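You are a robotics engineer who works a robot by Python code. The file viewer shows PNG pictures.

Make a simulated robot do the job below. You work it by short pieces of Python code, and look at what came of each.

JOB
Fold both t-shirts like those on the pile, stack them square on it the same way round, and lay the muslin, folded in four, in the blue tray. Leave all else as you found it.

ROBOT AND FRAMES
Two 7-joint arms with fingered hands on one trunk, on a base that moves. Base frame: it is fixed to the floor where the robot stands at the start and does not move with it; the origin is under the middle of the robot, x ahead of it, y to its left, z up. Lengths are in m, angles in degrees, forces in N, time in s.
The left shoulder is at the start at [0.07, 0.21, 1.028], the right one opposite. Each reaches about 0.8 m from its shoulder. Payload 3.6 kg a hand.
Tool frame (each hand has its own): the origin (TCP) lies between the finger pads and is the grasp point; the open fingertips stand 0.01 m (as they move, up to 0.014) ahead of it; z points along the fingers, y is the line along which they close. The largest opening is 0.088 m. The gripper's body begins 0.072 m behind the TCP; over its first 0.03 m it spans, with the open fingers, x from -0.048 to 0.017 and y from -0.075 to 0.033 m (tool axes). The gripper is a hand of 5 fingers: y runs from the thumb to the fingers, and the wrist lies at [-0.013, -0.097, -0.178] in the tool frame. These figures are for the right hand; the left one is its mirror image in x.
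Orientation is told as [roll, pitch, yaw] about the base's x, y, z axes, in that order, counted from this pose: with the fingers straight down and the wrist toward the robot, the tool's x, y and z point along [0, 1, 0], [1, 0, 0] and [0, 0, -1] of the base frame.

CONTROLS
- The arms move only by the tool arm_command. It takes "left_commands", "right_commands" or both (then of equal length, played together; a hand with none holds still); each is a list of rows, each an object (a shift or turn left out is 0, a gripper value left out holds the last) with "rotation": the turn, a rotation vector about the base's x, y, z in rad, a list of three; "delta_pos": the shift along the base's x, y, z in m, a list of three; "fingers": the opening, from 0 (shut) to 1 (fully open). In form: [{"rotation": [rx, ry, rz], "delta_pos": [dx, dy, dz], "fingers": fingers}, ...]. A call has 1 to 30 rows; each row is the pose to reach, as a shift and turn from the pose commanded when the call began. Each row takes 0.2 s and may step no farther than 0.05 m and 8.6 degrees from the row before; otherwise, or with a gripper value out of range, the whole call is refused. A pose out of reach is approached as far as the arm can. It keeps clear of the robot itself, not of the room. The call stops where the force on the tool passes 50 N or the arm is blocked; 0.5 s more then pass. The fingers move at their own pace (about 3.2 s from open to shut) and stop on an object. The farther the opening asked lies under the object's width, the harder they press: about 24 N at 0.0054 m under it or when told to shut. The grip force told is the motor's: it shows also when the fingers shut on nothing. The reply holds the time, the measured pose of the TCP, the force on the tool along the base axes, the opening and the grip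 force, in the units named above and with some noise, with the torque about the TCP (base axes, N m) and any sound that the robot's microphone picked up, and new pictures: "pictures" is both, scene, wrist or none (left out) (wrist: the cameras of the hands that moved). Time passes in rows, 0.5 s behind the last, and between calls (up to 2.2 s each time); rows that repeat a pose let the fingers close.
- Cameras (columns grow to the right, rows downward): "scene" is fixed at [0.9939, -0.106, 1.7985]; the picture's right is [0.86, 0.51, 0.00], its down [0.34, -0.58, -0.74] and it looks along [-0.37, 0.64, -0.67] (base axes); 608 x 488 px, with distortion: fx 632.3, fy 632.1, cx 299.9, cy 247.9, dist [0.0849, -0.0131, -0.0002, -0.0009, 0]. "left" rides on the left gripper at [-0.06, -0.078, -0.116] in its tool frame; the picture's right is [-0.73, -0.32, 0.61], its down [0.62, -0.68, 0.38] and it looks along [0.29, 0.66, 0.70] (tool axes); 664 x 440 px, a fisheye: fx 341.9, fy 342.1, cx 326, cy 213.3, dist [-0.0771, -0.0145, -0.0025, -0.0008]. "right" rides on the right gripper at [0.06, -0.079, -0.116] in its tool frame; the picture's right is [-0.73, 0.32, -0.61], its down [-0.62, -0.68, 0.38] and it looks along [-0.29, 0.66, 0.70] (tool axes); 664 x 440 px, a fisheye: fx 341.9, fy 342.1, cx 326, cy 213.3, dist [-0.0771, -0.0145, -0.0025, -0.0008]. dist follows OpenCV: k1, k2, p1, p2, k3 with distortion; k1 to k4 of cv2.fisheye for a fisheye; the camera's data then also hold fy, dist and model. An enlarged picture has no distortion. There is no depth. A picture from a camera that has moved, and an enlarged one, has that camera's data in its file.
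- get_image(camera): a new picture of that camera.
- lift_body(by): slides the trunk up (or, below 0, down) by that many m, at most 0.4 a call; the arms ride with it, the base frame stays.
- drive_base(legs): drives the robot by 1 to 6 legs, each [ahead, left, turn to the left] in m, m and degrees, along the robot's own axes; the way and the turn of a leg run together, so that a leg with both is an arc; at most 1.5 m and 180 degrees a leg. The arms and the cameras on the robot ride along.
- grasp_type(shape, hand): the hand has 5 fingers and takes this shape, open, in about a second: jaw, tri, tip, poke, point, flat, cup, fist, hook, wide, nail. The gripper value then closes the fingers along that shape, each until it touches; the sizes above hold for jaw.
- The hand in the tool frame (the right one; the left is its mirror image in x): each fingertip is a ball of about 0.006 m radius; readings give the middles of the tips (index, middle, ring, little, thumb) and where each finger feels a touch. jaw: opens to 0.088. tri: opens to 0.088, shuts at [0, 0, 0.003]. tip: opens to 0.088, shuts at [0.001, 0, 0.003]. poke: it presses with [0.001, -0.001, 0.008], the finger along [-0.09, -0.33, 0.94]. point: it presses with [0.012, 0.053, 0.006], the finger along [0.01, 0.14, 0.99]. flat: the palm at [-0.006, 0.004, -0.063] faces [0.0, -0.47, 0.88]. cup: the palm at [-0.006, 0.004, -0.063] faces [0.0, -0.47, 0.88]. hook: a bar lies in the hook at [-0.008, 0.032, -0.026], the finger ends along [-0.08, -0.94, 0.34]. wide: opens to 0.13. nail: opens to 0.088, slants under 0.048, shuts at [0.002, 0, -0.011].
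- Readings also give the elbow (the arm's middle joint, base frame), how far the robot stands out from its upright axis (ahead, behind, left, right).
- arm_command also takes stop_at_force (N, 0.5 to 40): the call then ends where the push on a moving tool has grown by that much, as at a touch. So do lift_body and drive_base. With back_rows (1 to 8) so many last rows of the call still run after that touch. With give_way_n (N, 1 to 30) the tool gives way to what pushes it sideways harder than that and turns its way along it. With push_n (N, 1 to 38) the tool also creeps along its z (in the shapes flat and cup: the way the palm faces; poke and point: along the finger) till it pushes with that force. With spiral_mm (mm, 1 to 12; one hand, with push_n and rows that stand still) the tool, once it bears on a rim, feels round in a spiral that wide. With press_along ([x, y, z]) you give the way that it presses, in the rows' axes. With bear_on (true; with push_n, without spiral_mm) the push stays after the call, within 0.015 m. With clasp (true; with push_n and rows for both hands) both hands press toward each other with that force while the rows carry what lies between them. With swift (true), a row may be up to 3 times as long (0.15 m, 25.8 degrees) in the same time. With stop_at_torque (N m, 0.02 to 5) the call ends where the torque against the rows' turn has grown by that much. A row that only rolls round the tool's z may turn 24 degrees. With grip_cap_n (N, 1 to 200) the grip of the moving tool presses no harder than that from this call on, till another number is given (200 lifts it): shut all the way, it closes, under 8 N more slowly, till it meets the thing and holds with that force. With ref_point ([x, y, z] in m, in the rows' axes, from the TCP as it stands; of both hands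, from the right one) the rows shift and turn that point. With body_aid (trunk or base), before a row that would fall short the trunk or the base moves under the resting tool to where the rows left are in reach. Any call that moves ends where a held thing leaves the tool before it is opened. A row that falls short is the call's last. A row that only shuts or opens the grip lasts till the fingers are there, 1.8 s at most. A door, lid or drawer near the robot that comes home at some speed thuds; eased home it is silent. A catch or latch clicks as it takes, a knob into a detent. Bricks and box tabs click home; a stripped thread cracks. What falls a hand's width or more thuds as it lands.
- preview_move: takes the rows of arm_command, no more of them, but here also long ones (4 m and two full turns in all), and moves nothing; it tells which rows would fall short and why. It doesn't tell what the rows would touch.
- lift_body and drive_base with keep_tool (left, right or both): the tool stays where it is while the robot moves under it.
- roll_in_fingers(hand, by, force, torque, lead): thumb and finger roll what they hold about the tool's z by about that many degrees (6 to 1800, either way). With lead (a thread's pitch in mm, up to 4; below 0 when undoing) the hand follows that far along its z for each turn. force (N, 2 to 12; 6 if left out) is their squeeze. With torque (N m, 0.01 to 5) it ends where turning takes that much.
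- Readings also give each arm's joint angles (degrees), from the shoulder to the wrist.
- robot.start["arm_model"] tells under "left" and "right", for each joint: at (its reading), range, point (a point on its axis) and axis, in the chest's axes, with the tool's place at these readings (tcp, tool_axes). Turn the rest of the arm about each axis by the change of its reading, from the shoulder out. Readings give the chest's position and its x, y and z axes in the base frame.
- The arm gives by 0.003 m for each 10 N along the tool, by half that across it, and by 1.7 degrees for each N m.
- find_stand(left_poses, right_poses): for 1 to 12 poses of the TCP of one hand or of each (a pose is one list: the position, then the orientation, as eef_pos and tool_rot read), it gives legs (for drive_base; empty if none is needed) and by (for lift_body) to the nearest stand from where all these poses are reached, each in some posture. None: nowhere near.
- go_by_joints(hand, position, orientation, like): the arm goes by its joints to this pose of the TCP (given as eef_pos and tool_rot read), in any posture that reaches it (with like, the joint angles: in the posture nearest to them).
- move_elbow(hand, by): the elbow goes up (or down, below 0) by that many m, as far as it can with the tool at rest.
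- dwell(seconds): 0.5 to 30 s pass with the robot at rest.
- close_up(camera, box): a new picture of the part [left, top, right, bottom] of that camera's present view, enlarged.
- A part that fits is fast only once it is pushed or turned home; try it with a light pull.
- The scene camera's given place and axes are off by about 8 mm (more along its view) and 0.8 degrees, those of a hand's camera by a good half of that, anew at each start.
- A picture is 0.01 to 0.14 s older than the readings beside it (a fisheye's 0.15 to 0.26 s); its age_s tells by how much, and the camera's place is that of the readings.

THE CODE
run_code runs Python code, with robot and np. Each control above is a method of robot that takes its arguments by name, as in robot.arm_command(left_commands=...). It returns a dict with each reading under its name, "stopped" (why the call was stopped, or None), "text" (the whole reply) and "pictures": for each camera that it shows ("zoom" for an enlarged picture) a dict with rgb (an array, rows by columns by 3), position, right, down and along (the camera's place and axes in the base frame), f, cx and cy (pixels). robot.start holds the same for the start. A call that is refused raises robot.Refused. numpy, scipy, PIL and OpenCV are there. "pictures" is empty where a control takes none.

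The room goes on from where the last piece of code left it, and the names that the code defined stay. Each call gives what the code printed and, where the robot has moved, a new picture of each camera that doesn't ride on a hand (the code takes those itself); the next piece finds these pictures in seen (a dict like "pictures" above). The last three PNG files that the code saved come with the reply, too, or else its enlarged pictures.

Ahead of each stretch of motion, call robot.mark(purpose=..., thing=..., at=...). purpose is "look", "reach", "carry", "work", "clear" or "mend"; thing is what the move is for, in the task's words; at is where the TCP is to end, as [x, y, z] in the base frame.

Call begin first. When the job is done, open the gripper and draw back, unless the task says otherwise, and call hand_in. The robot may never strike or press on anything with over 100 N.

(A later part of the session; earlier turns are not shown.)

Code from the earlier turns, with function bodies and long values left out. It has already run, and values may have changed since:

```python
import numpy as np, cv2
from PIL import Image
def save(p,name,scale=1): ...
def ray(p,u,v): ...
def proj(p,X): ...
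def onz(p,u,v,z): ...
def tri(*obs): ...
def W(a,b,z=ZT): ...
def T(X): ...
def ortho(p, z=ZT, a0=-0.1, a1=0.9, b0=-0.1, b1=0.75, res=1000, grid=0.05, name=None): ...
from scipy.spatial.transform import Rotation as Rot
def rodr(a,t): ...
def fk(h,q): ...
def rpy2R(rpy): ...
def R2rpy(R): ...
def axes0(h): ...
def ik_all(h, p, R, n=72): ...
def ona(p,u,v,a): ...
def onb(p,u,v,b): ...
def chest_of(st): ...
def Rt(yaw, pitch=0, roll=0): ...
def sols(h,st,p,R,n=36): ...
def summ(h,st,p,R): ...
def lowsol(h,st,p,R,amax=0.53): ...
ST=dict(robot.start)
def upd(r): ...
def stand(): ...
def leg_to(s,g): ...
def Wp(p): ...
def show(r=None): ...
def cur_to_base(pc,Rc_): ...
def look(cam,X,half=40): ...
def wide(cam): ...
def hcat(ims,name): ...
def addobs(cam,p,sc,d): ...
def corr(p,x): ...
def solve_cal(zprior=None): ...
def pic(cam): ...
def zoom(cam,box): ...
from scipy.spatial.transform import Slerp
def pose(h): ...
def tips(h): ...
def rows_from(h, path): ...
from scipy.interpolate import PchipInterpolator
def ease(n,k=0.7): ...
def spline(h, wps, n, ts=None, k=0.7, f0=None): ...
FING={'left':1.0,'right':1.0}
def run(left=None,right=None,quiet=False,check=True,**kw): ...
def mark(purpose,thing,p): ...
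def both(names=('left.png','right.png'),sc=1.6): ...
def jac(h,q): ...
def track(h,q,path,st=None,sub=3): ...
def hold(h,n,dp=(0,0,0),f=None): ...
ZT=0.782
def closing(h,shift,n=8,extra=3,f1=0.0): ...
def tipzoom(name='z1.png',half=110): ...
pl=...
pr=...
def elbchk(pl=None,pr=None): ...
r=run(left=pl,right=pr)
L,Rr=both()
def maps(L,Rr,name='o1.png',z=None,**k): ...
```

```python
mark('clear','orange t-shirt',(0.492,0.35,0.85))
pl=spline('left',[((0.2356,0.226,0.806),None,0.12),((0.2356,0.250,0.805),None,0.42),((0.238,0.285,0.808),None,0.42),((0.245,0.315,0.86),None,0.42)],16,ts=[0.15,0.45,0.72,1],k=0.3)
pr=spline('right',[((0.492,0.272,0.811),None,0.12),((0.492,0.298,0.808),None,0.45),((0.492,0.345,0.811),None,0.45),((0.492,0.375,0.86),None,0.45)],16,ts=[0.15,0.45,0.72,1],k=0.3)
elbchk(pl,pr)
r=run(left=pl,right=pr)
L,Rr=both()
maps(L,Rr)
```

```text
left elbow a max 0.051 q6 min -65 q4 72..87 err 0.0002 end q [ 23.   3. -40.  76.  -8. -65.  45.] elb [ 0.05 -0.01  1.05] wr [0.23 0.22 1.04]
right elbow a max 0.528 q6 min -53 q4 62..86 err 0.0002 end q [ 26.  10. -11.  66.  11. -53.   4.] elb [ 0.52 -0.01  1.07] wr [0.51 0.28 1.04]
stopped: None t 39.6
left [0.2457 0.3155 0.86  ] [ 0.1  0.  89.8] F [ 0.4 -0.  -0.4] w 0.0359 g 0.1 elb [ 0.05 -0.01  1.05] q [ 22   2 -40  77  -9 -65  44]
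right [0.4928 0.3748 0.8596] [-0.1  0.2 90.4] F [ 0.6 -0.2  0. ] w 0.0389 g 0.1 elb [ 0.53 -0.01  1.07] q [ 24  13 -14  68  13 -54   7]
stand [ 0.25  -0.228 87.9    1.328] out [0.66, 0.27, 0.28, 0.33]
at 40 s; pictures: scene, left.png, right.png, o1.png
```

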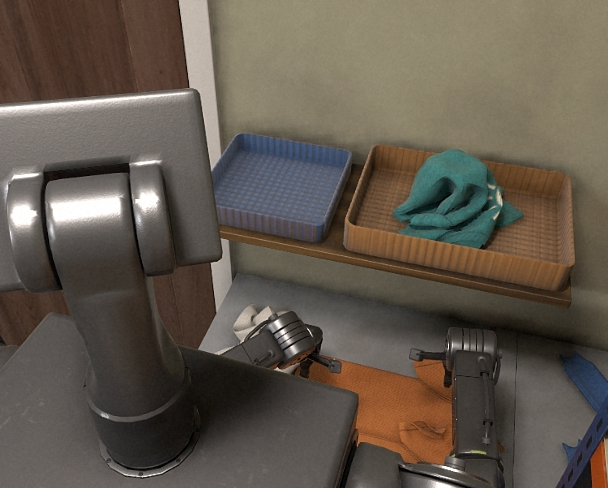

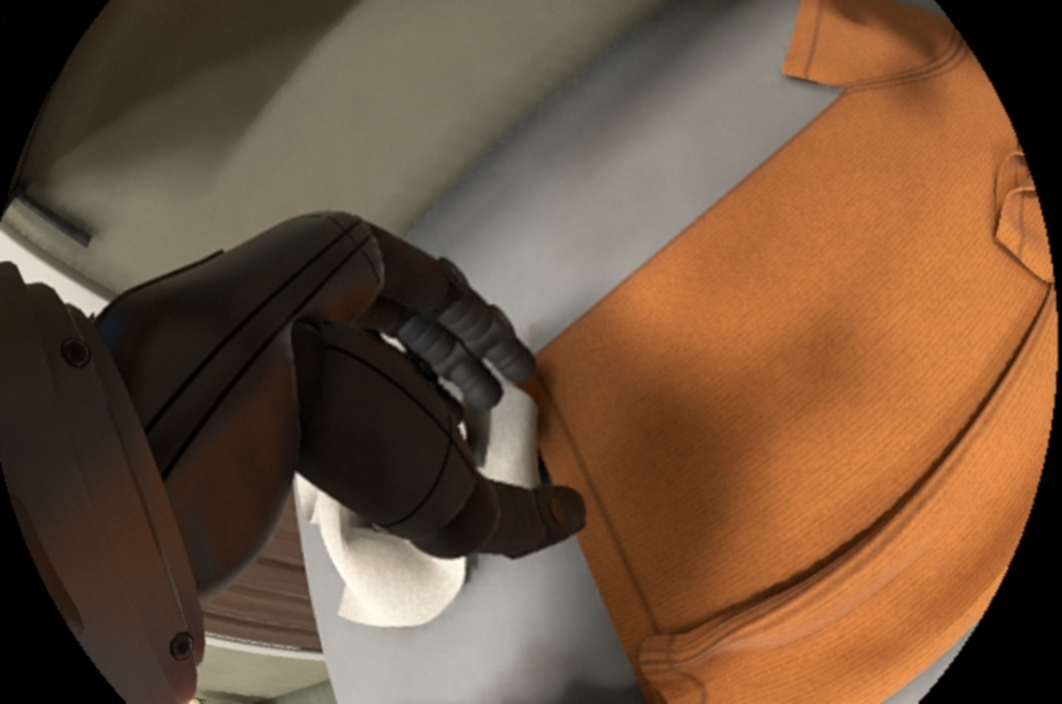

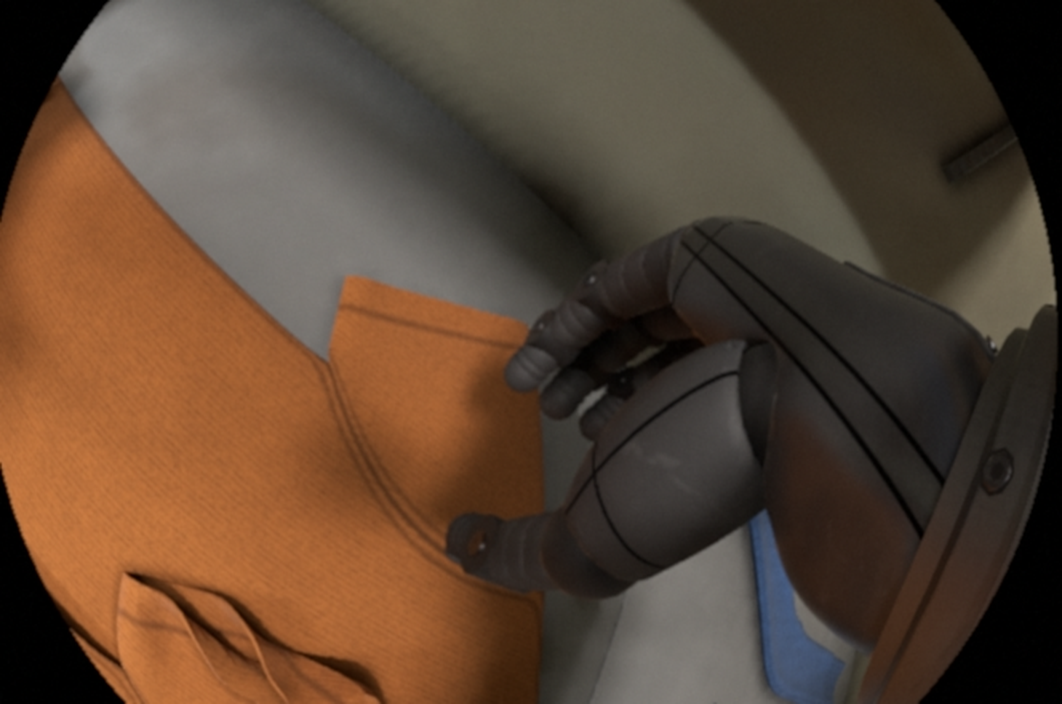

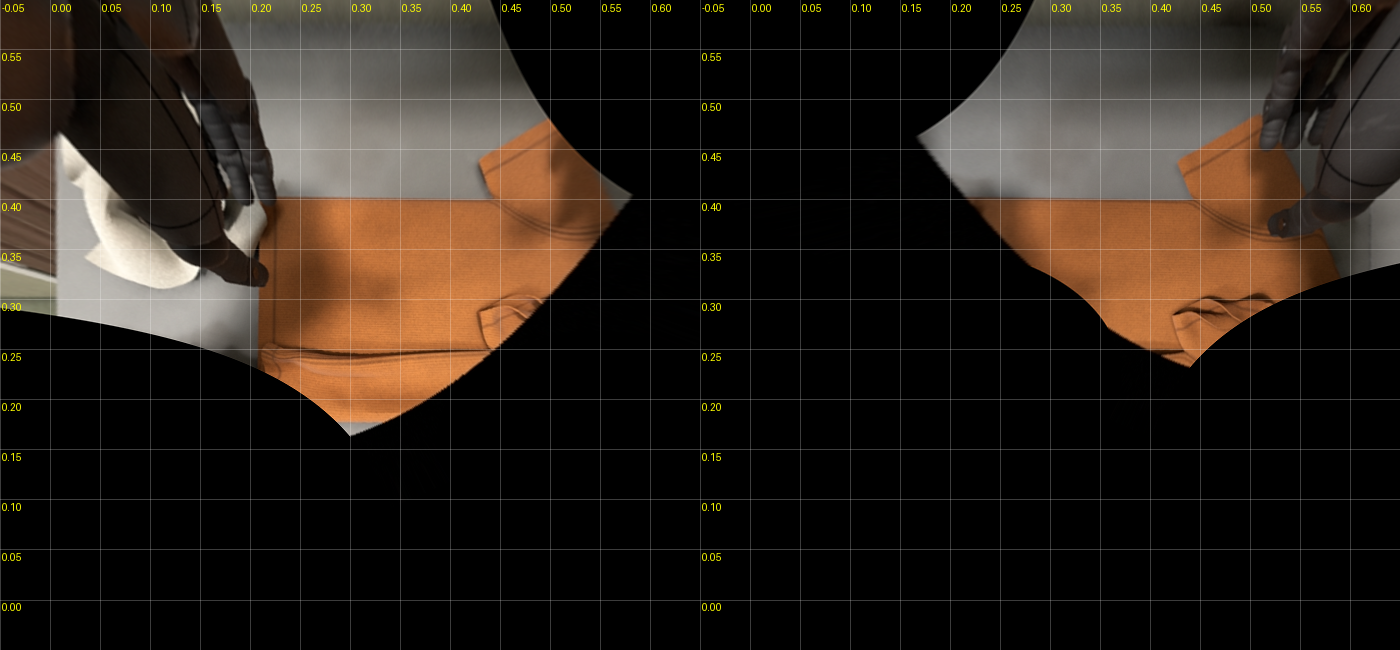

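```python
zs_=zoom('scene',[350,380,470,488]); save(zs_,'z1.png')
zr=zoom('right',[20,280,240,440]); zl=zoom('left',[330,300,560,440])
hcat([Image.fromarray(zl['rgb']),Image.fromarray(zr['rgb'])],'z2.png')
print(zr['f'],zl['f'])
maps(zl,zr,a0=0.15,a1=0.65,b0=0.1,b1=0.5,res=1400)
```

```text
342.1 504.6
at 40 s; pictures: z1.png, z2.png, o1.png
```

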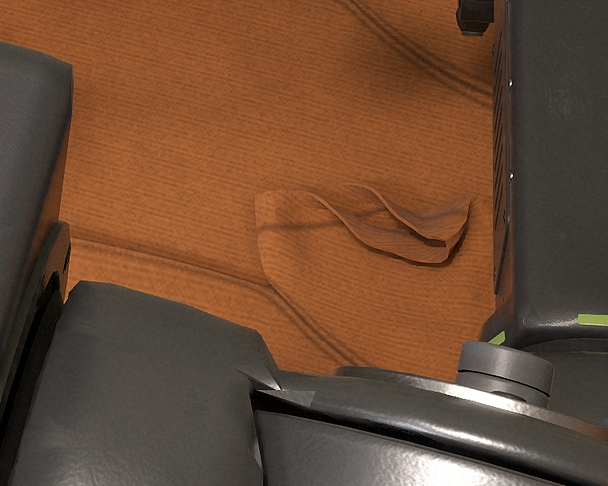

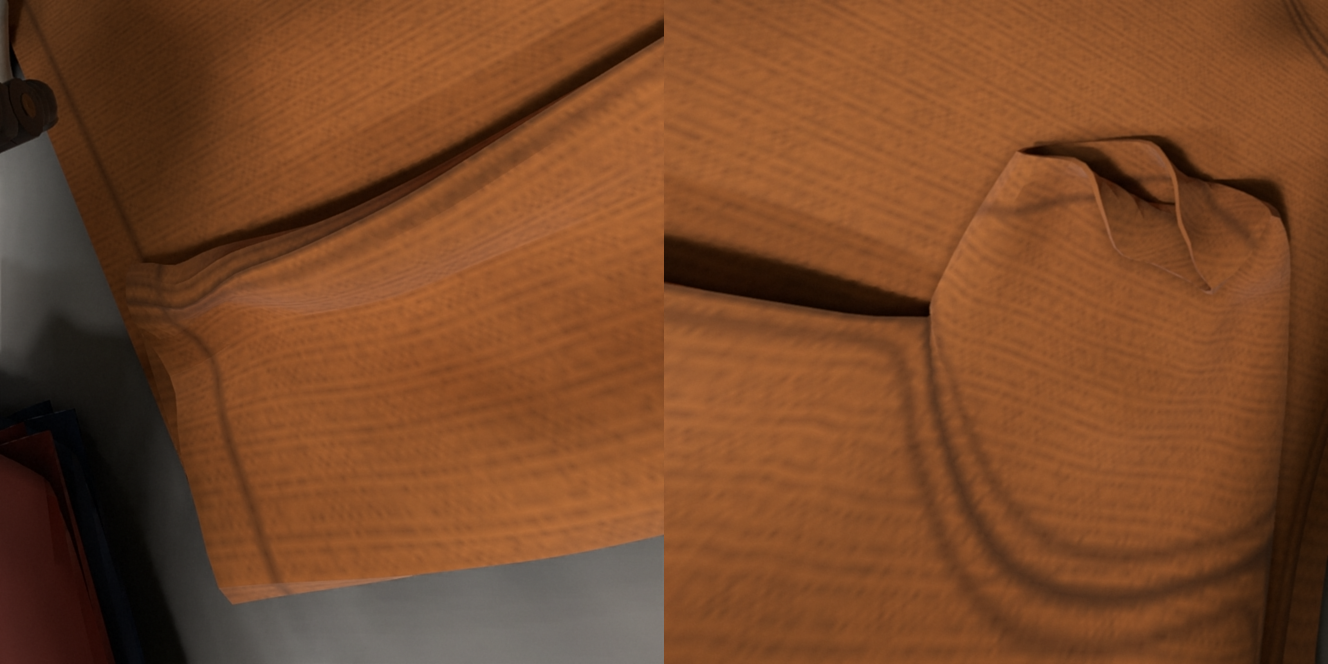

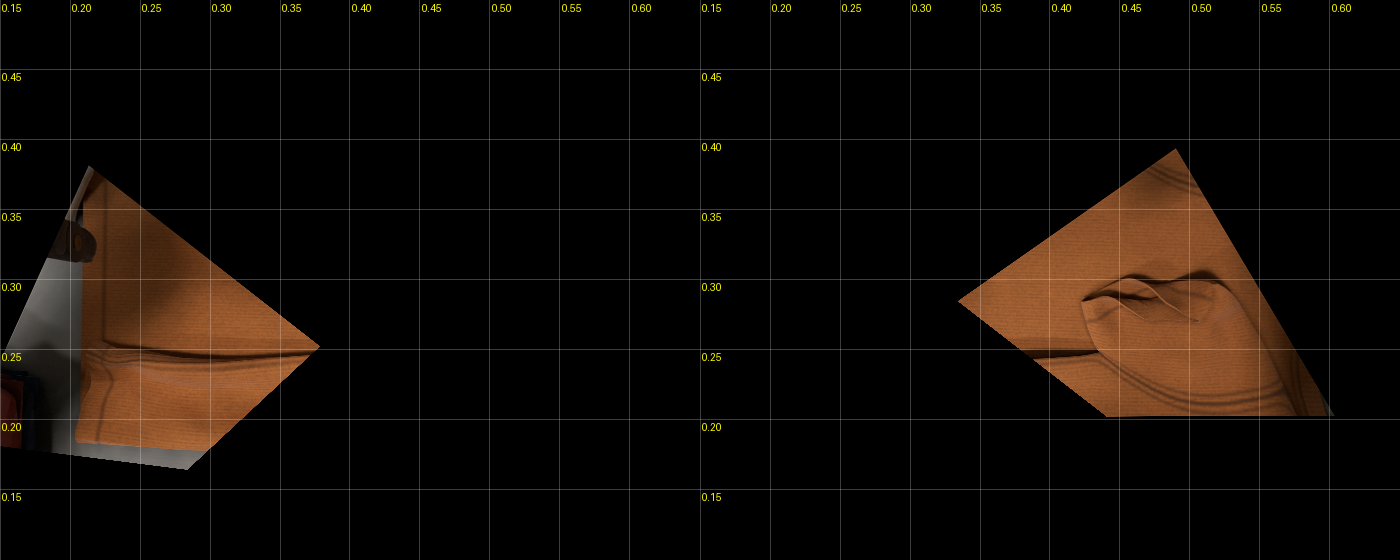

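```python
mark('reach','orange t-shirt',(0.492,0.458,0.80))
r=upd(robot.lift_body(by=-0.10,keep_tool='both')); show(r)
def shelfclear(pts):
    # distance of forearm/wrist/hand line to shelf box
    lo=np.array([0.01,0.332,1.10]);hi=np.array([0.63,0.6,1.18]); best=9
    for A,B in((pts[3],pts[5]),(pts[5],pts[6])):
        for t in np.linspace(0,1,8):
            X=A*(1-t)+B*t; best=min(best,np.linalg.norm(X-np.clip(X,lo,hi)))
    return best
def postclear(pts):
    best=9
    boxes=[(np.array([0.618,0.10,0]),np.array([0.66,0.145,1.5])),(np.array([0.618,-0.8,1.11]),np.array([0.95,0.14,1.155])),(np.array([0.618,-0.8,0.80]),np.array([0.95,0.14,0.855])),(np.array([0.618,-0.8,1.45]),np.array([0.95,0.14,1.5])),(np.array([0.67,-0.8,0.85]),np.array([0.95,0.14,1.45]))]
    for lo,hi in boxes:
      for A,B in((pts[1],pts[3]),(pts[3],pts[5]),(pts[5],pts[6])):
        for t in np.linspace(0,1,8):
            X=A*(1-t)+B*t; best=min(best,np.linalg.norm(X-np.clip(X,lo,hi)))
    return best
def elbchk(pl=None,pr=None,st=None):
    for h,pa in(('left',pl),('right',pr)):
        if pa is None: continue
        Rl=pose(h)[1]; pa2=[(p,Rl if R is None else R,f) for p,R,f in pa]
        o=track(h,ST[h+'_joint angles'],pa2,st=st)
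        print(h,'shelf %.3f rack %.3f'%(min(shelfclear(x[1]) for x in o),min(postclear(x[1]) for x in o)),'q6 min %.0f'%min(x[0][5] for x in o),'q4 %.0f..%.0f'%(min(x[0][3] for x in o),max(x[0][3] for x in o)),'err %.4f'%max(x[2] for x in o),'end q',np.round(o[-1][0]),'elb',np.round(o[-1][1][3],2),'wr',np.round(o[-1][1][5],2))
pl=spline('left',[((0.247,0.380,0.835),Rt(90),0.33),((0.247,0.392,0.803),Rt(90),0.33)],8)
pr=spline('right',[((0.492,0.445,0.83),Rt(90),0.38),((0.492,0.460,0.803),Rt(90),0.38)],8)
elbchk(pl,pr)
r=run(left=pl,right=pr)
r=run(left=hold('left',5,(0,0,-0.004)),right=hold('right',5,(0,0,-0.004)),push_n=6,check=False)
print(np.round(tips('left'),4),np.round(tips('right'),4))
tipzoom()
```

```text
stopped: None t 41.7
left [0.2459 0.3145 0.8611] [ 0.   0.  89.8] F [ 0.4 -0.   0.1] w 0.0359 g 0.1 elb [ 0.09 -0.03  0.95] q [ 20  -6 -27  94 -14 -81  28]
right [0.4927 0.3751 0.8598] [ 0.   0.2 90.3] F [ 0.5 -0.  -0.2] w 0.0389 g 0.2 elb [ 0.54 -0.01  0.97] q [ 27  15 -12  85  14 -72   9]
stand [ 0.25  -0.228 87.9    1.227] out [0.66, 0.27, 0.27, 0.35]
left shelf 0.098 rack 0.393 q6 min -80 q4 61..90 err 0.0002 end q [ 33.  -8. -23.  61. -12. -61.  30.] elb [0.11 0.03 0.99] wr [0.23 0.3  0.98]
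right shelf 0.072 rack 0.090 q6 min -70 q4 37..80 err 0.0002 end q [ 48.   7. -15.  37.  15. -46.   2.] elb [0.5  0.08 1.04] wr [0.5  0.36 0.98]
stopped: None t 43.8
left [0.2465 0.3921 0.8029] [ 0.1  0.  89.8] F [0.1 0.3 0.3] w 0.0299 g 0.0 elb [0.07 0.05 1.  ] q [ 37   0 -39  63  -2 -63  41]
right [0.4912 0.4605 0.8025] [-0.3 -0.1 89.9] F [-0.3 -0.6  0.1] w 0.035 g 0.1 elb [0.51 0.07 1.03] q [ 45   9 -17  42  15 -48   4]
stand [ 0.25  -0.228 87.9    1.228] out [0.75, 0.27, 0.27, 0.31]
stopped: None t 45.2
left [0.2469 0.392  0.7914] [-0.  -0.1 89.7] F [ 0.4 -0.2  9.7] w 0.0304 g 0.2 elb [0.07 0.05 1.  ] q [ 37  -1 -39  60  -2 -60  42]
right [0.4914 0.4597 0.7917] [-0.3 -0.3 89.9] F [0.7 0.2 5.8] w 0.0348 g 0.1 elb [0.5  0.08 1.04] q [ 46   8 -17  37  16 -44   3]
stand [ 0.25  -0.228 87.9    1.228] out [0.75, 0.27, 0.27, 0.3]
[[0.2513 0.413  0.7892]
 [0.238  0.4125 0.7888]
 [0.2235 0.4122 0.7917]
 [0.2106 0.4149 0.8012]
 [0.2462 0.371  0.7903]] [[0.4865 0.4827 0.7888]
 [0.5009 0.483  0.7888]
 [0.514  0.4828 0.7921]
 [0.5274 0.4841 0.8016]
 [0.4907 0.436  0.7896]]
at 45 s; pictures: scene, z1.png
```

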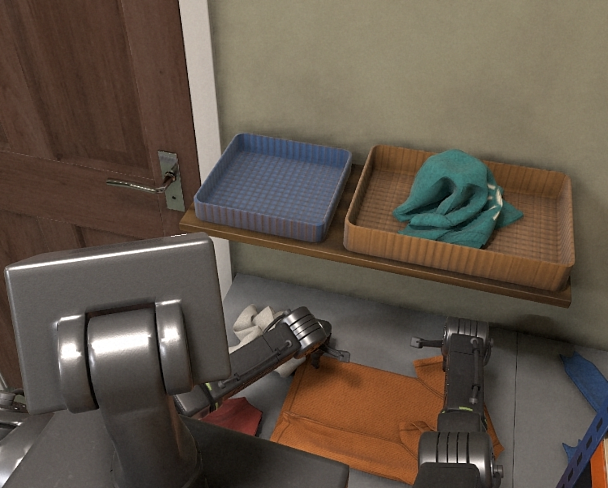

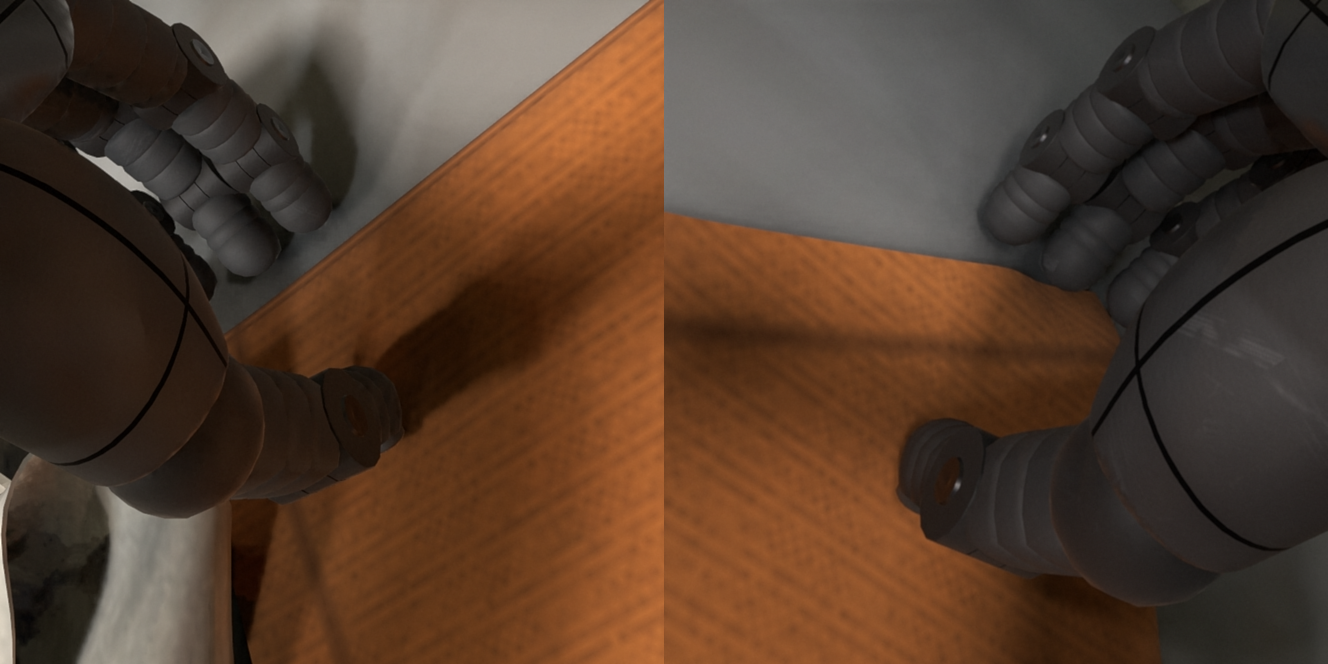

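```python
mark('work','orange t-shirt',(0.492,0.425,0.83))
r=run(left=closing('left',(0,-0.015,0),n=7),right=closing('right',(0,-0.017,0),n=7),push_n=6,check=False)
pl=spline('left',[((0.247,0.370,0.815),Rt(90,-4),None)],4); pr=spline('right',[((0.492,0.425,0.835),Rt(90,-8),None)],4)
elbchk(pl,pr)
r=run(left=pl,right=pr)
tipzoom()
```

```text
stopped: None t 48.0
left [0.2468 0.3775 0.7912] [ 0.  -0.4 89.7] F [1.4 0.3 7.4] w 0.002 g 24.1 elb [0.07 0.04 0.99] q [ 34   0 -40  65  -3 -63  42]
right [0.4912 0.4433 0.7911] [-0.2 -0.5 89.9] F [-1.   1.2  6.2] w 0.0034 g 23.8 elb [0.51 0.05 1.02] q [ 41  10 -17  48  15 -49   5]
stand [ 0.25  -0.228 87.9    1.228] out [0.72, 0.27, 0.28, 0.31]
left shelf 0.135 rack 0.401 q6 min -65 q4 66..73 err 0.0001 end q [ 32.   2. -40.  73.  -6. -65.  44.] elb [0.06 0.03 0.98] wr [0.23 0.26 0.99]
right shelf 0.106 rack 0.094 q6 min -53 q4 50..69 err 0.0002 end q [ 32.  13. -15.  69.  13. -53.   9.] elb [0.53 0.01 0.99] wr [0.5 0.3 1. ]
stopped: None t 49.5
left [0.2469 0.3697 0.8112] [ 0.2 -3.3 90.3] F [-0.1  0.2 -0.6] w 0.0012 g 24.6 elb [0.06 0.03 0.98] q [ 31   2 -40  74  -6 -66  44]
right [0.4926 0.4238 0.8323] [ 0.1 -7.5 89.9] F [ 0.4 -0.5 -0.6] w 0.0024 g 24.5 elb [0.53 0.01 0.98] q [ 30  14 -15  71  13 -54   9]
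stand [ 0.25  -0.228 87.9    1.228] out [0.69, 0.27, 0.28, 0.34]
at 50 s; pictures: scene, z1.png
```

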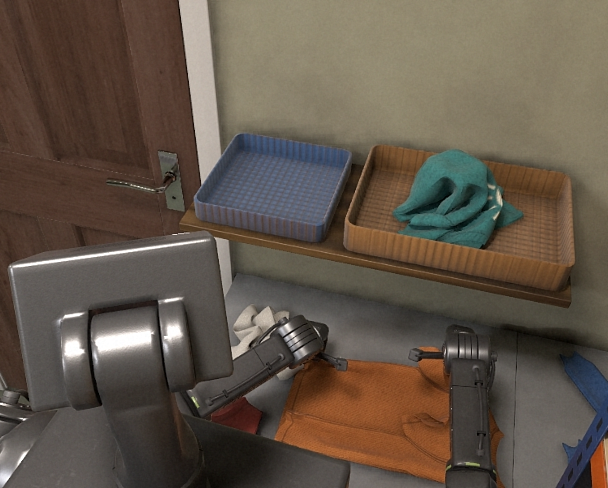

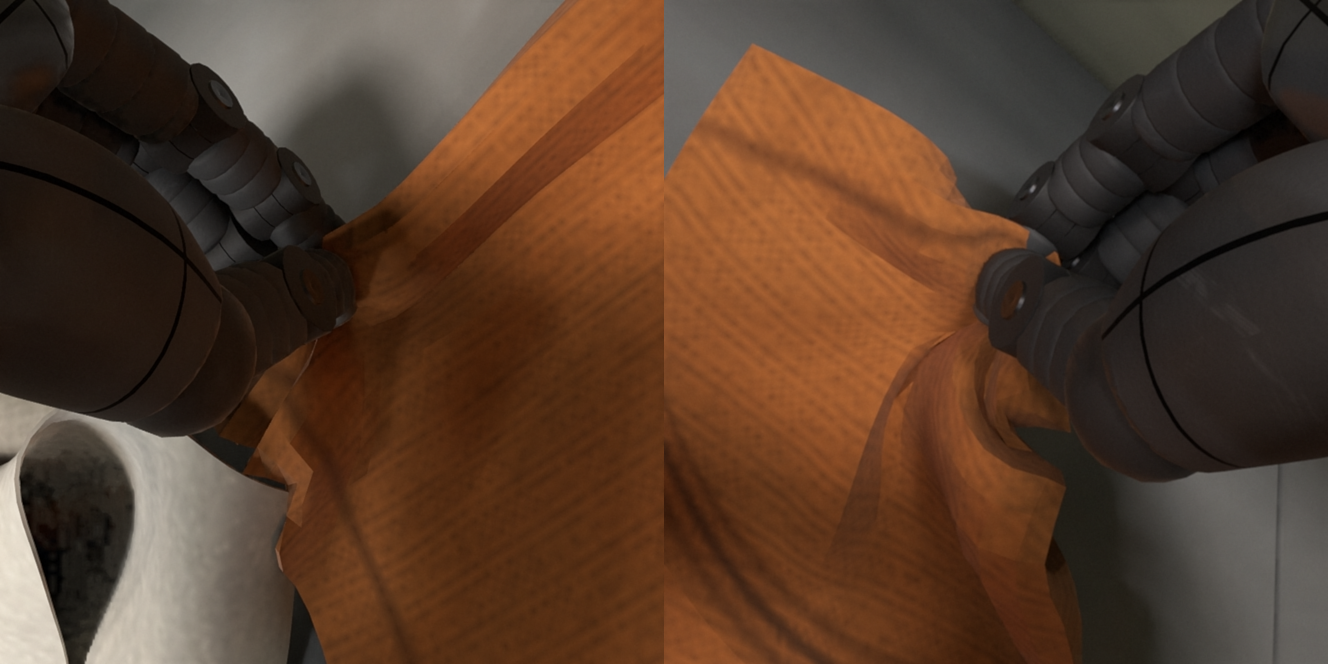

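```python
mark('work','orange t-shirt',(0.492,0.25,0.818))
pl=spline('left',[((0.247,0.360,0.826),Rt(90,-12),None),((0.247,0.345,0.830),Rt(90,-22),None),((0.247,0.328,0.822),Rt(90,-32),None),((0.247,0.318,0.808),Rt(90,-40),None)],14,ts=[0.22,0.48,0.75,1])
pr=spline('right',[((0.492,0.385,0.868),Rt(90,-16),None),((0.492,0.335,0.879),Rt(90,-24),None),((0.492,0.282,0.857),Rt(90,-33),None),((0.492,0.250,0.820),Rt(90,-40),None)],14,ts=[0.22,0.48,0.75,1])
elbchk(pl,pr)
r=run(left=pl,right=pr)
L,Rr=both(); maps(L,Rr)
```

```text
left shelf 0.138 rack 0.383 q6 min -65 q4 74..88 err 0.0002 end q [ 11.   8. -48.  83. -62. -48.  84.] elb [ 0.03 -0.07  0.93] wr [0.23 0.13 0.88]
right shelf 0.106 rack 0.091 q6 min -55 q4 72..111 err 0.0002 end q [-17.  11.  -3. 106.  -8. -12.  18.] elb [ 0.52 -0.23  0.93] wr [0.5  0.06 0.89]
stopped: None t 52.9
left [0.2469 0.3175 0.8086] [ -0.3 -40.3  90.1] F [-0.9  2.3 -0.8] w 0.0 g 23.7 elb [ 0.02 -0.07  0.93] q [ 11   8 -48  84 -63 -48  84]
right [0.4924 0.2505 0.8199] [ -0.4 -40.1  90.5] F [ 1.3 -1.4 -0.3] w 0.0 g 24.3 elb [ 0.52 -0.23  0.93] q [-18  11  -2 107  -7 -12  17]
stand [ 0.25  -0.228 87.9    1.228] out [0.56, 0.27, 0.3, 0.32]
at 53 s; pictures: scene, left.png, right.png, o1.png
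```

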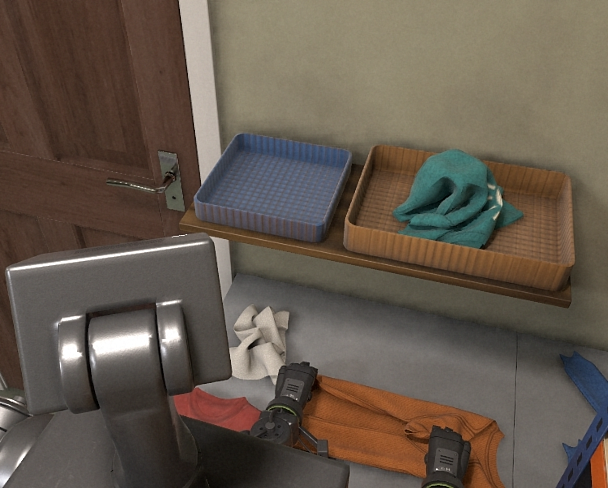

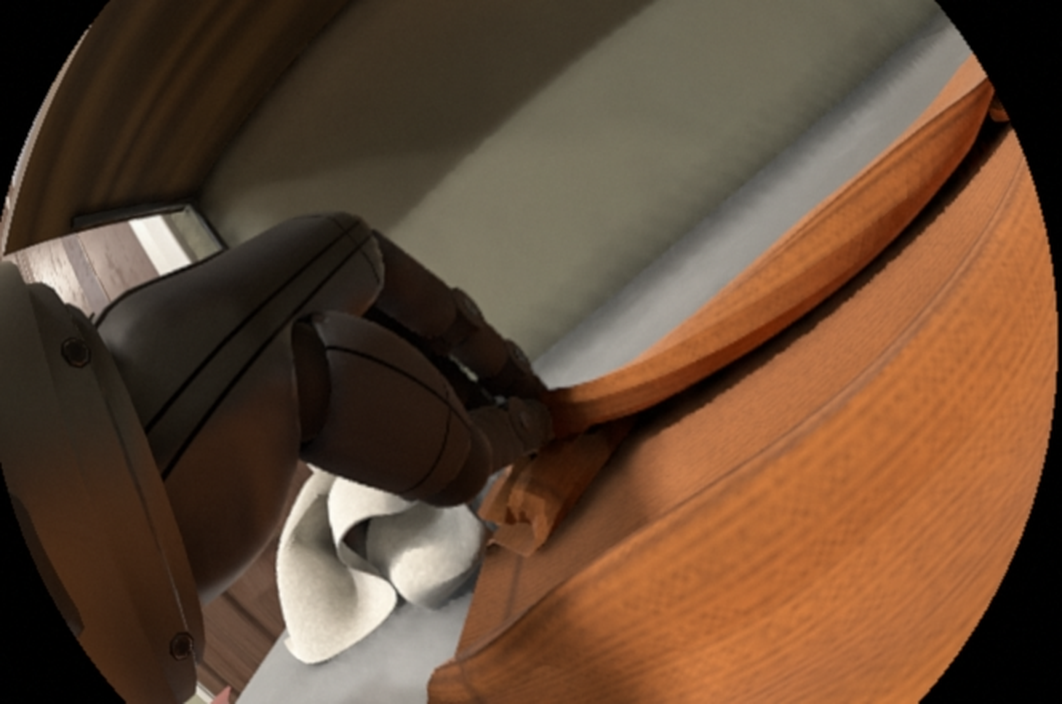

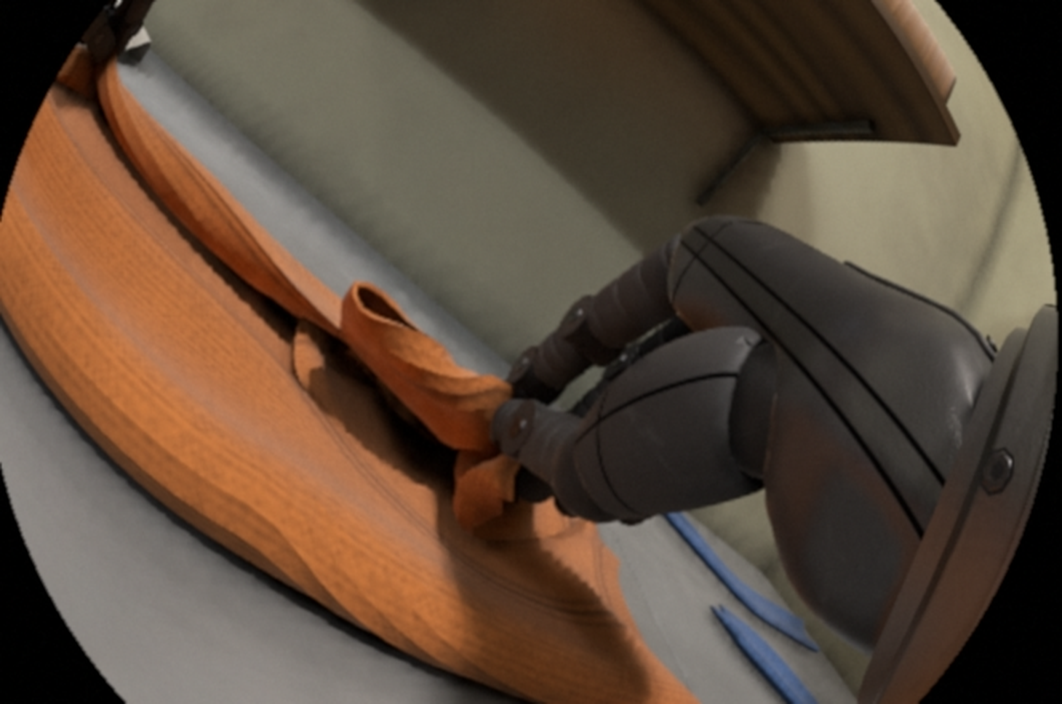

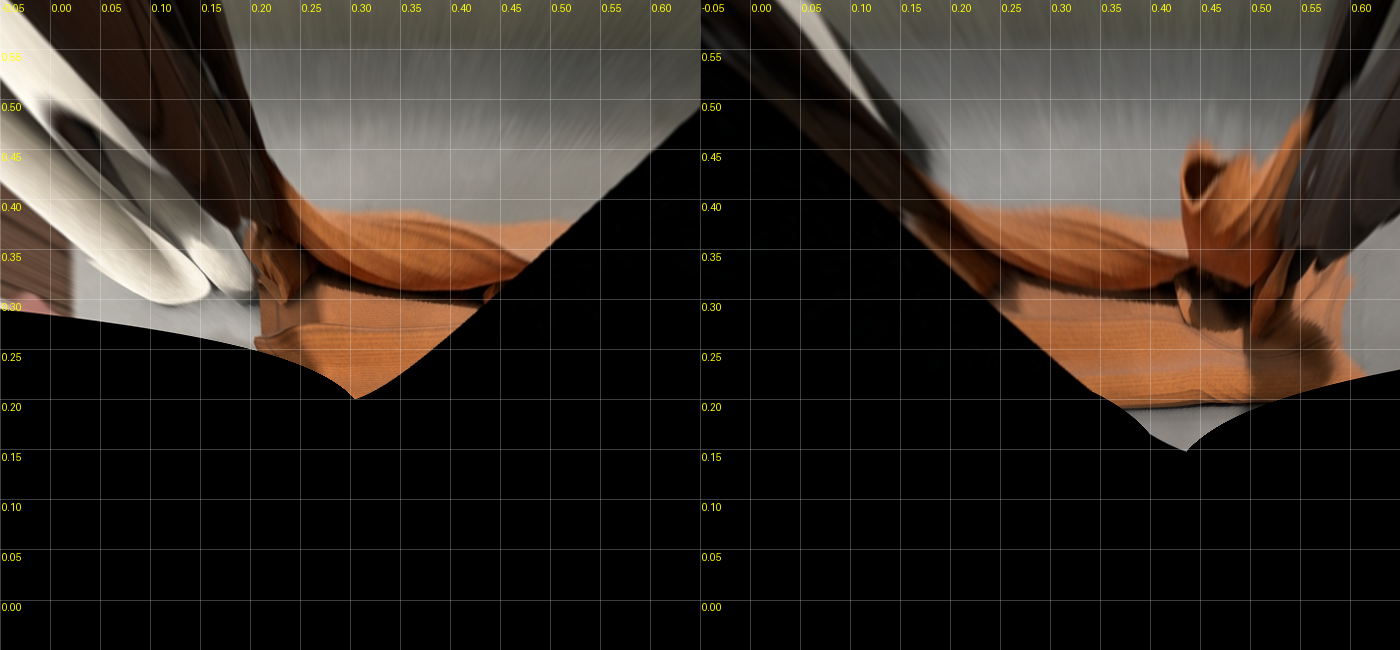

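```python
def scenemap(name='o1.png',z=None,box=(170,300,530,488),**k):
    zs_=zoom('scene',list(box)); kk=dict(a0=0.0,a1=0.68,b0=0.05,b1=0.58,res=1500); kk.update(k)
    ortho(zs_,z=z or ZT+0.005,name=name,**kk); return zs_
zs_=scenemap(box=(260,350,520,488),a0=0.15,a1=0.65,b0=0.12,b1=0.45,res=2200)
```

```text
at 53 s; pictures: o1.png
```

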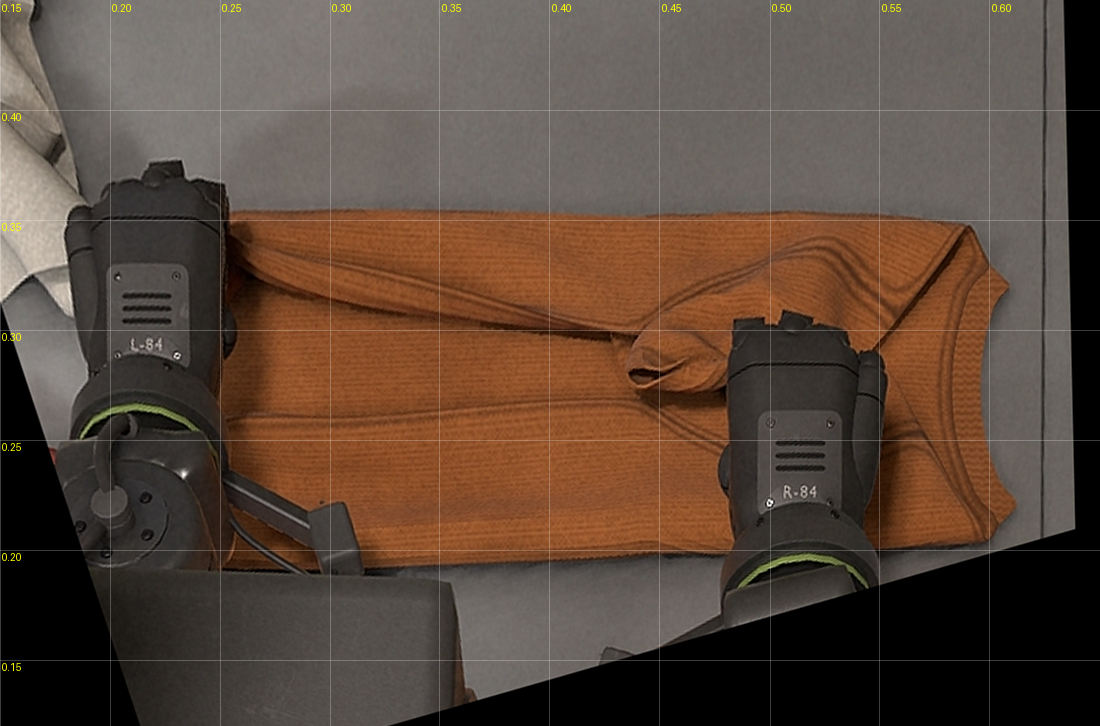

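```python
mark('clear','orange t-shirt',(0.492,0.17,0.87))
pl=spline('left',[((0.247,0.311,0.808),Rt(90,-25),0.1),((0.245,0.293,0.806),Rt(90,-6),0.3),((0.243,0.262,0.806),Rt(90,-3),0.3),((0.25,0.245,0.875),Rt(85,-15),0.3)],17,ts=[0.2,0.48,0.72,1],k=0.3)
pr=spline('right',[((0.492,0.244,0.816),Rt(90,-25),0.1),((0.490,0.226,0.812),Rt(90,-6),0.3),((0.488,0.190,0.812),Rt(90,-3),0.3),((0.48,0.175,0.875),Rt(85,-15),0.3)],17,ts=[0.2,0.48,0.72,1],k=0.3)
elbchk(pl,pr)
r=run(left=pl,right=pr)
L,Rr=both(); zs_=scenemap(box=(260,350,520,488),a0=0.15,a1=0.65,b0=0.12,b1=0.45,res=2200)
```

```text
left shelf 0.202 rack 0.384 q6 min -76 q4 85..113 err 0.0002 end q [ 12.  12. -46. 113. -19. -76.  46.] elb [ 0.   -0.07  0.94] wr [0.23 0.11 1.02]
right shelf 0.246 rack 0.096 q6 min -65 q4 107..134 err 0.0002 end q [-19.  18.  -7. 134.  -3. -63.  22.] elb [ 0.55 -0.24  0.94] wr [0.48 0.03 1.02]
stopped: None t 57.2
left [0.2504 0.2453 0.8743] [  0.2 -15.   84.8] F [-0.3  1.  -1.2] w 0.0264 g 0.1 elb [ 0.01 -0.07  0.93] q [ 11  11 -45 114 -20 -76  44]
right [0.4795 0.1753 0.8754] [ -0.1 -15.1  84.9] F [ 0.6 -0.7 -1. ] w 0.0257 g 0.1 elb [ 0.55 -0.24  0.94] q [-20  18  -6 135  -4 -62  22]
stand [ 0.25  -0.228 87.9    1.228] out [0.52, 0.27, 0.32, 0.36]
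at 57 s; pictures: scene, left.png, right.png, o1.png
```

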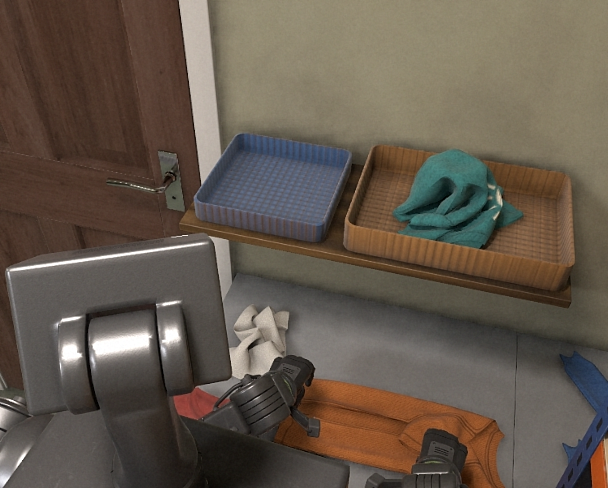

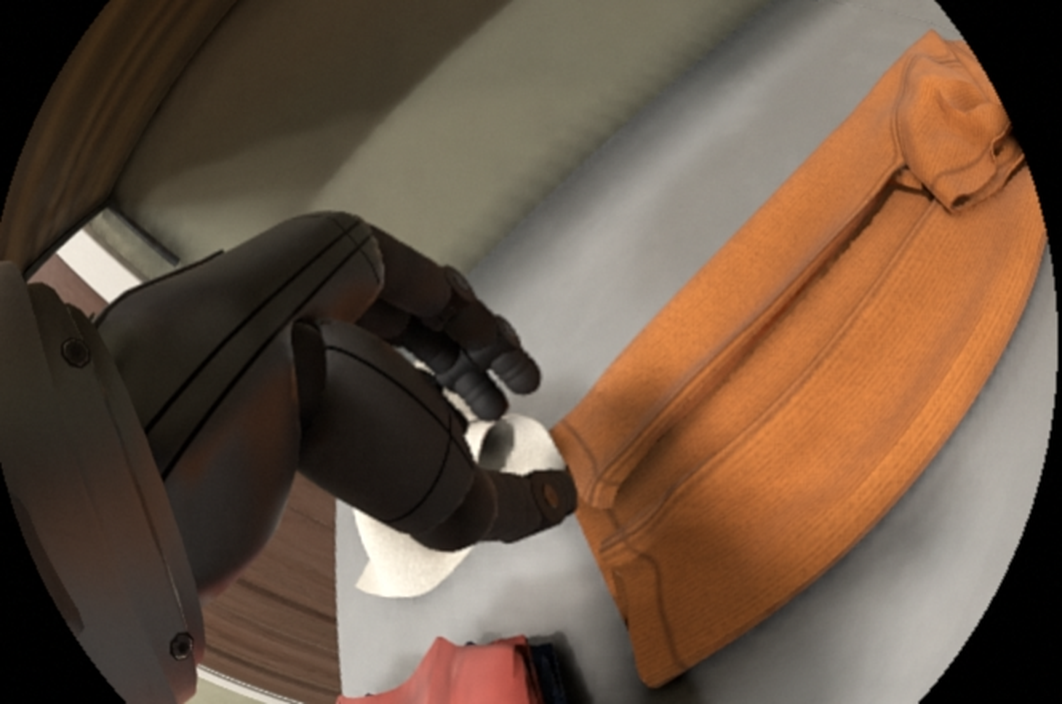

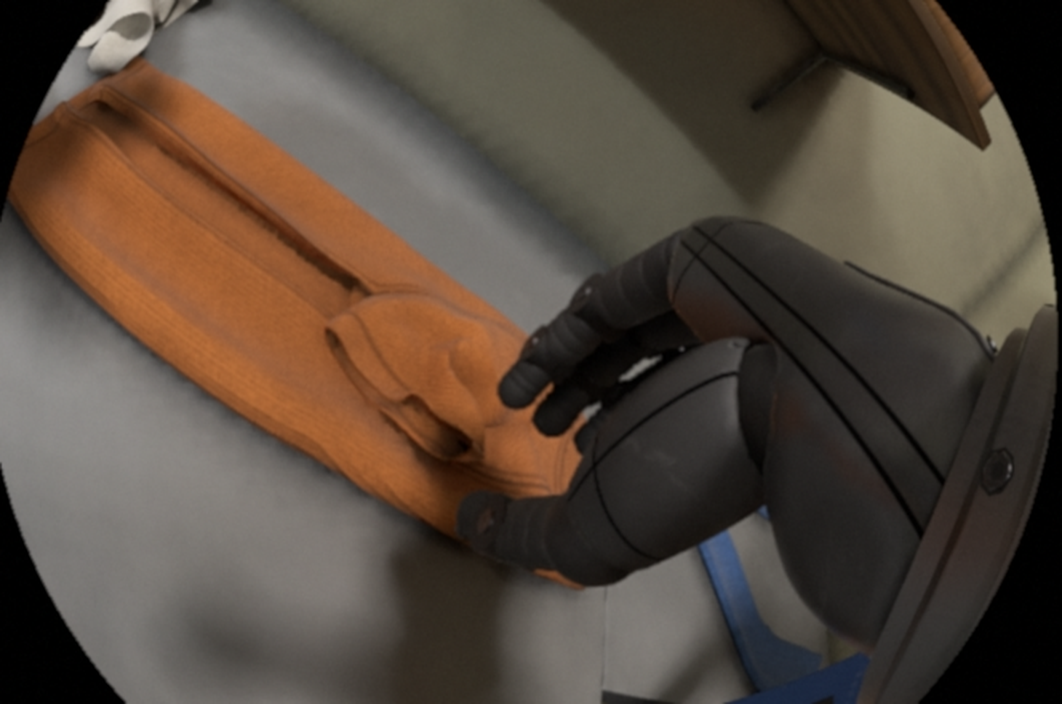

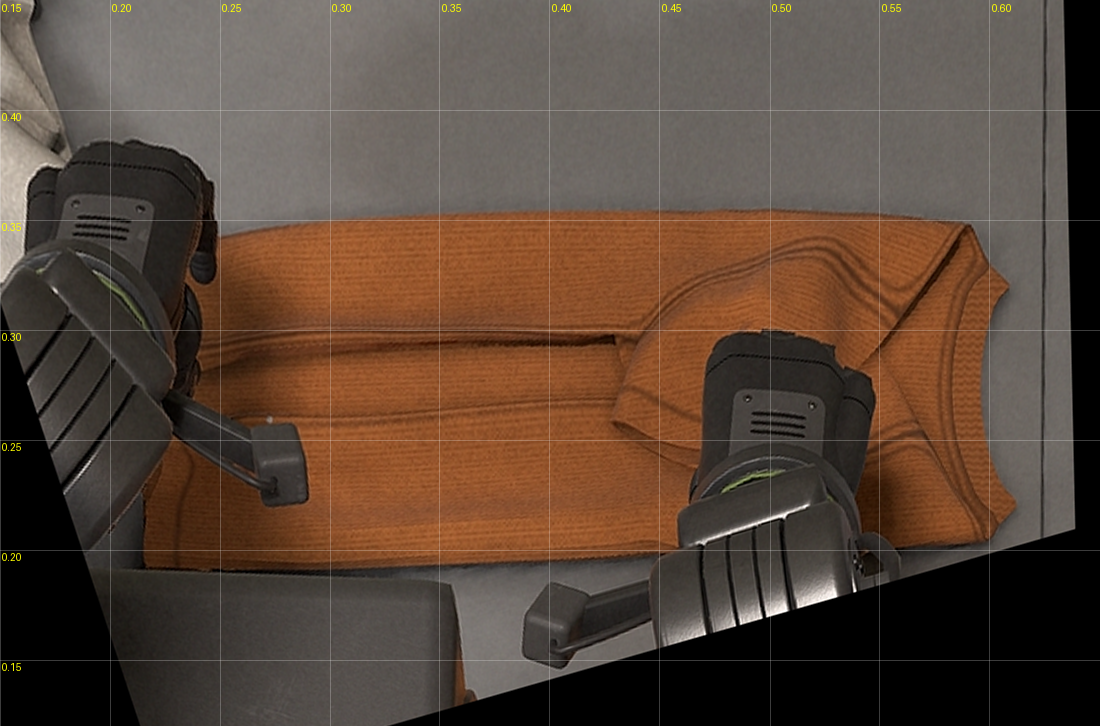

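```python
def mkpath(wps,n=24):
    ps=np.array([w[0] for w in wps],float); ts=np.linspace(0,1,len(wps)); t=np.linspace(0,1,n)
    Pp=PchipInterpolator(ts,ps)(t); Rs=Slerp(ts,Rot.from_matrix([w[1] for w in wps]))(t).as_matrix()
    return [(Pp[i],Rs[i],None) for i in range(n)]
def evalpath(h,st,path,q0=None):
    if q0 is None:
        so=[x for x in sols(h,st,path[0][0],path[0][1],72) if x[1][5]<0 and abs(x[1][2])<110]
        if not so: return 'no start'
        qc=np.array(ST[h+'_joint angles']); q0=min(so,key=lambda x:np.abs(x[1]-qc)[1:3].sum()+max(0,10-x[3])*3)[1]
    o=track(h,q0,path,st=st); c,Rc=chest_of(st)
    ey=[(Rc.T@(x[1][3]-c))[1]*(1 if h=='left' else -1) for x in o]
    return 'shelf %.2f rack %.3f q6 %.0f q4 %.0f..%.0f err %.3f elbow-out %.2f..%.2f'%(min(shelfclear(x[1]) for x in o),min(postclear(x[1]) for x in o),min(x[0][5] for x in o),min(x[0][3] for x in o),max(x[0][3] for x in o),max(x[2] for x in o),min(ey),max(ey))
for st in [(0.23,-0.22,55,1.23),(0.23,-0.22,55,1.28),(0.24,-0.19,55,1.30),(0.25,-0.2,62,1.25),(0.22,-0.2,45,1.28)]:
    print(st)
    print('  L',evalpath('left',st,mkpath([((0.582,0.333,0.791),Rt(10)),((0.52,0.333,0.855),Rt(10,-10)),((0.41,0.33,0.88),Rt(10,-20)),((0.30,0.325,0.86),Rt(10,-25)),((0.235,0.32,0.815),Rt(10,-25)),((0.19,0.32,0.815),Rt(10,0))])))
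    for y0,y1 in((30,35),(35,50)):
        print('  R',y0,y1,evalpath('right',st,mkpath([((0.582,0.215,0.791),Rt(y0)),((0.52,0.215,0.855),Rt(y0)),((0.41,0.21,0.88),Rt((y0+y1)/2)),((0.30,0.205,0.86),Rt(y1)),((0.235,0.205,0.815),Rt(y1)),((0.20,0.205,0.815),Rt(y1))])))
```

```text
(0.23, -0.22, 55, 1.23)
  L shelf 0.08 rack 0.215 q6 -48 q4 24..99 err 0.000 elbow-out 0.18..0.49
  R 30 35 shelf 0.19 rack 0.089 q6 -81 q4 71..84 err 0.125 elbow-out 0.07..0.12
  R 35 50 shelf 0.19 rack 0.084 q6 -81 q4 69..88 err 0.074 elbow-out 0.07..0.14
(0.23, -0.22, 55, 1.28)
  L no start
  R 30 35 shelf 0.19 rack 0.089 q6 -81 q4 58..80 err 0.102 elbow-out 0.07..0.13
  R 35 50 shelf 0.19 rack 0.084 q6 -81 q4 58..83 err 0.061 elbow-out 0.07..0.14
(0.24, -0.19, 55, 1.3)
  L no start
  R 30 35 shelf 0.19 rack 0.089 q6 -80 q4 61..85 err 0.090 elbow-out 0.07..0.14
  R 35 50 shelf 0.19 rack 0.084 q6 -81 q4 59..88 err 0.058 elbow-out 0.07..0.13
(0.25, -0.2, 62, 1.25)
  L no start
  R 30 35 shelf 0.19 rack 0.089 q6 -81 q4 71..94 err 0.112 elbow-out 0.07..0.14
  R 35 50 shelf 0.19 rack 0.084 q6 -81 q4 70..97 err 0.062 elbow-out 0.07..0.15
(0.22, -0.2, 45, 1.28)
  L shelf 0.07 rack 0.215 q6 -42 q4 39..100 err 0.000 elbow-out 0.25..0.50
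  R 30 35 shelf 0.19 rack 0.089 q6 -81 q4 54..76 err 0.099 elbow-out 0.07..0.12
  R 35 50 shelf 0.19 rack 0.084 q6 -81 q4 56..80 err 0.106 elbow-out 0.07..0.12
at 57 s; pictures: none, as the robot has not moved
```

```python
for st in [(0.23,-0.21,52,1.23),(0.23,-0.20,52,1.26),(0.24,-0.19,50,1.28)]:
    print(st)
    print('  L',evalpath('left',st,mkpath([((0.580,0.333,0.791),Rt(20)),((0.52,0.333,0.855),Rt(20,-10)),((0.41,0.33,0.88),Rt(20,-20)),((0.30,0.325,0.86),Rt(20,-25)),((0.235,0.32,0.815),Rt(20,-25)),((0.19,0.32,0.815),Rt(20,0))])))
    for y0,y1,tl in((55,80,0),(55,80,-15),(50,90,-15),(60,90,-25)):
        print('  R',y0,y1,tl,evalpath('right',st,mkpath([((0.578,0.212,0.791),Rt(y0)),((0.52,0.215,0.855),Rt(y0+10,tl*0.7)),((0.41,0.21,0.88),Rt(y1-8,tl)),((0.30,0.205,0.86),Rt(y1,tl)),((0.235,0.205,0.815),Rt(y1,tl/2)),((0.20,0.205,0.815),Rt(y1))])))
```

```text
(0.23, -0.21, 52, 1.23)
  L shelf 0.07 rack 0.205 q6 -49 q4 47..108 err 0.000 elbow-out 0.23..0.51
  R 55 80 0 shelf 0.20 rack 0.067 q6 -80 q4 71..97 err 0.000 elbow-out 0.07..0.14
  R 55 80 -15 shelf 0.24 rack 0.067 q6 -76 q4 71..103 err 0.000 elbow-out 0.07..0.14
  R 50 90 -15 shelf 0.23 rack 0.072 q6 -70 q4 74..104 err 0.000 elbow-out 0.07..0.14
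  R 60 90 -25 shelf 0.24 rack 0.061 q6 -70 q4 74..106 err 0.000 elbow-out 0.07..0.15
(0.23, -0.2, 52, 1.26)
  L shelf 0.08 rack 0.205 q6 -45 q4 42..105 err 0.000 elbow-out 0.22..0.51
  R 55 80 0 shelf 0.20 rack 0.067 q6 -75 q4 68..96 err 0.000 elbow-out 0.07..0.14
  R 55 80 -15 shelf 0.24 rack 0.067 q6 -70 q4 68..101 err 0.000 elbow-out 0.07..0.14
  R 50 90 -15 shelf 0.23 rack 0.072 q6 -64 q4 71..103 err 0.000 elbow-out 0.07..0.15
  R 60 90 -25 shelf 0.24 rack 0.061 q6 -64 q4 71..103 err 0.000 elbow-out 0.07..0.16
(0.24, -0.19, 50, 1.28)
  L shelf 0.07 rack 0.205 q6 -43 q4 47..105 err 0.000 elbow-out 0.24..0.51
  R 55 80 0 shelf 0.20 rack 0.067 q6 -71 q4 64..94 err 0.001 elbow-out 0.07..0.13
  R 55 80 -15 shelf 0.24 rack 0.067 q6 -69 q4 64..98 err 0.001 elbow-out 0.07..0.13
  R 50 90 -15 shelf 0.23 rack 0.072 q6 -61 q4 67..100 err 0.000 elbow-out 0.07..0.16
  R 60 90 -25 shelf 0.24 rack 0.061 q6 -61 q4 67..100 err 0.000 elbow-out 0.07..0.15
at 57 s; pictures: none, as the robot has not moved
```

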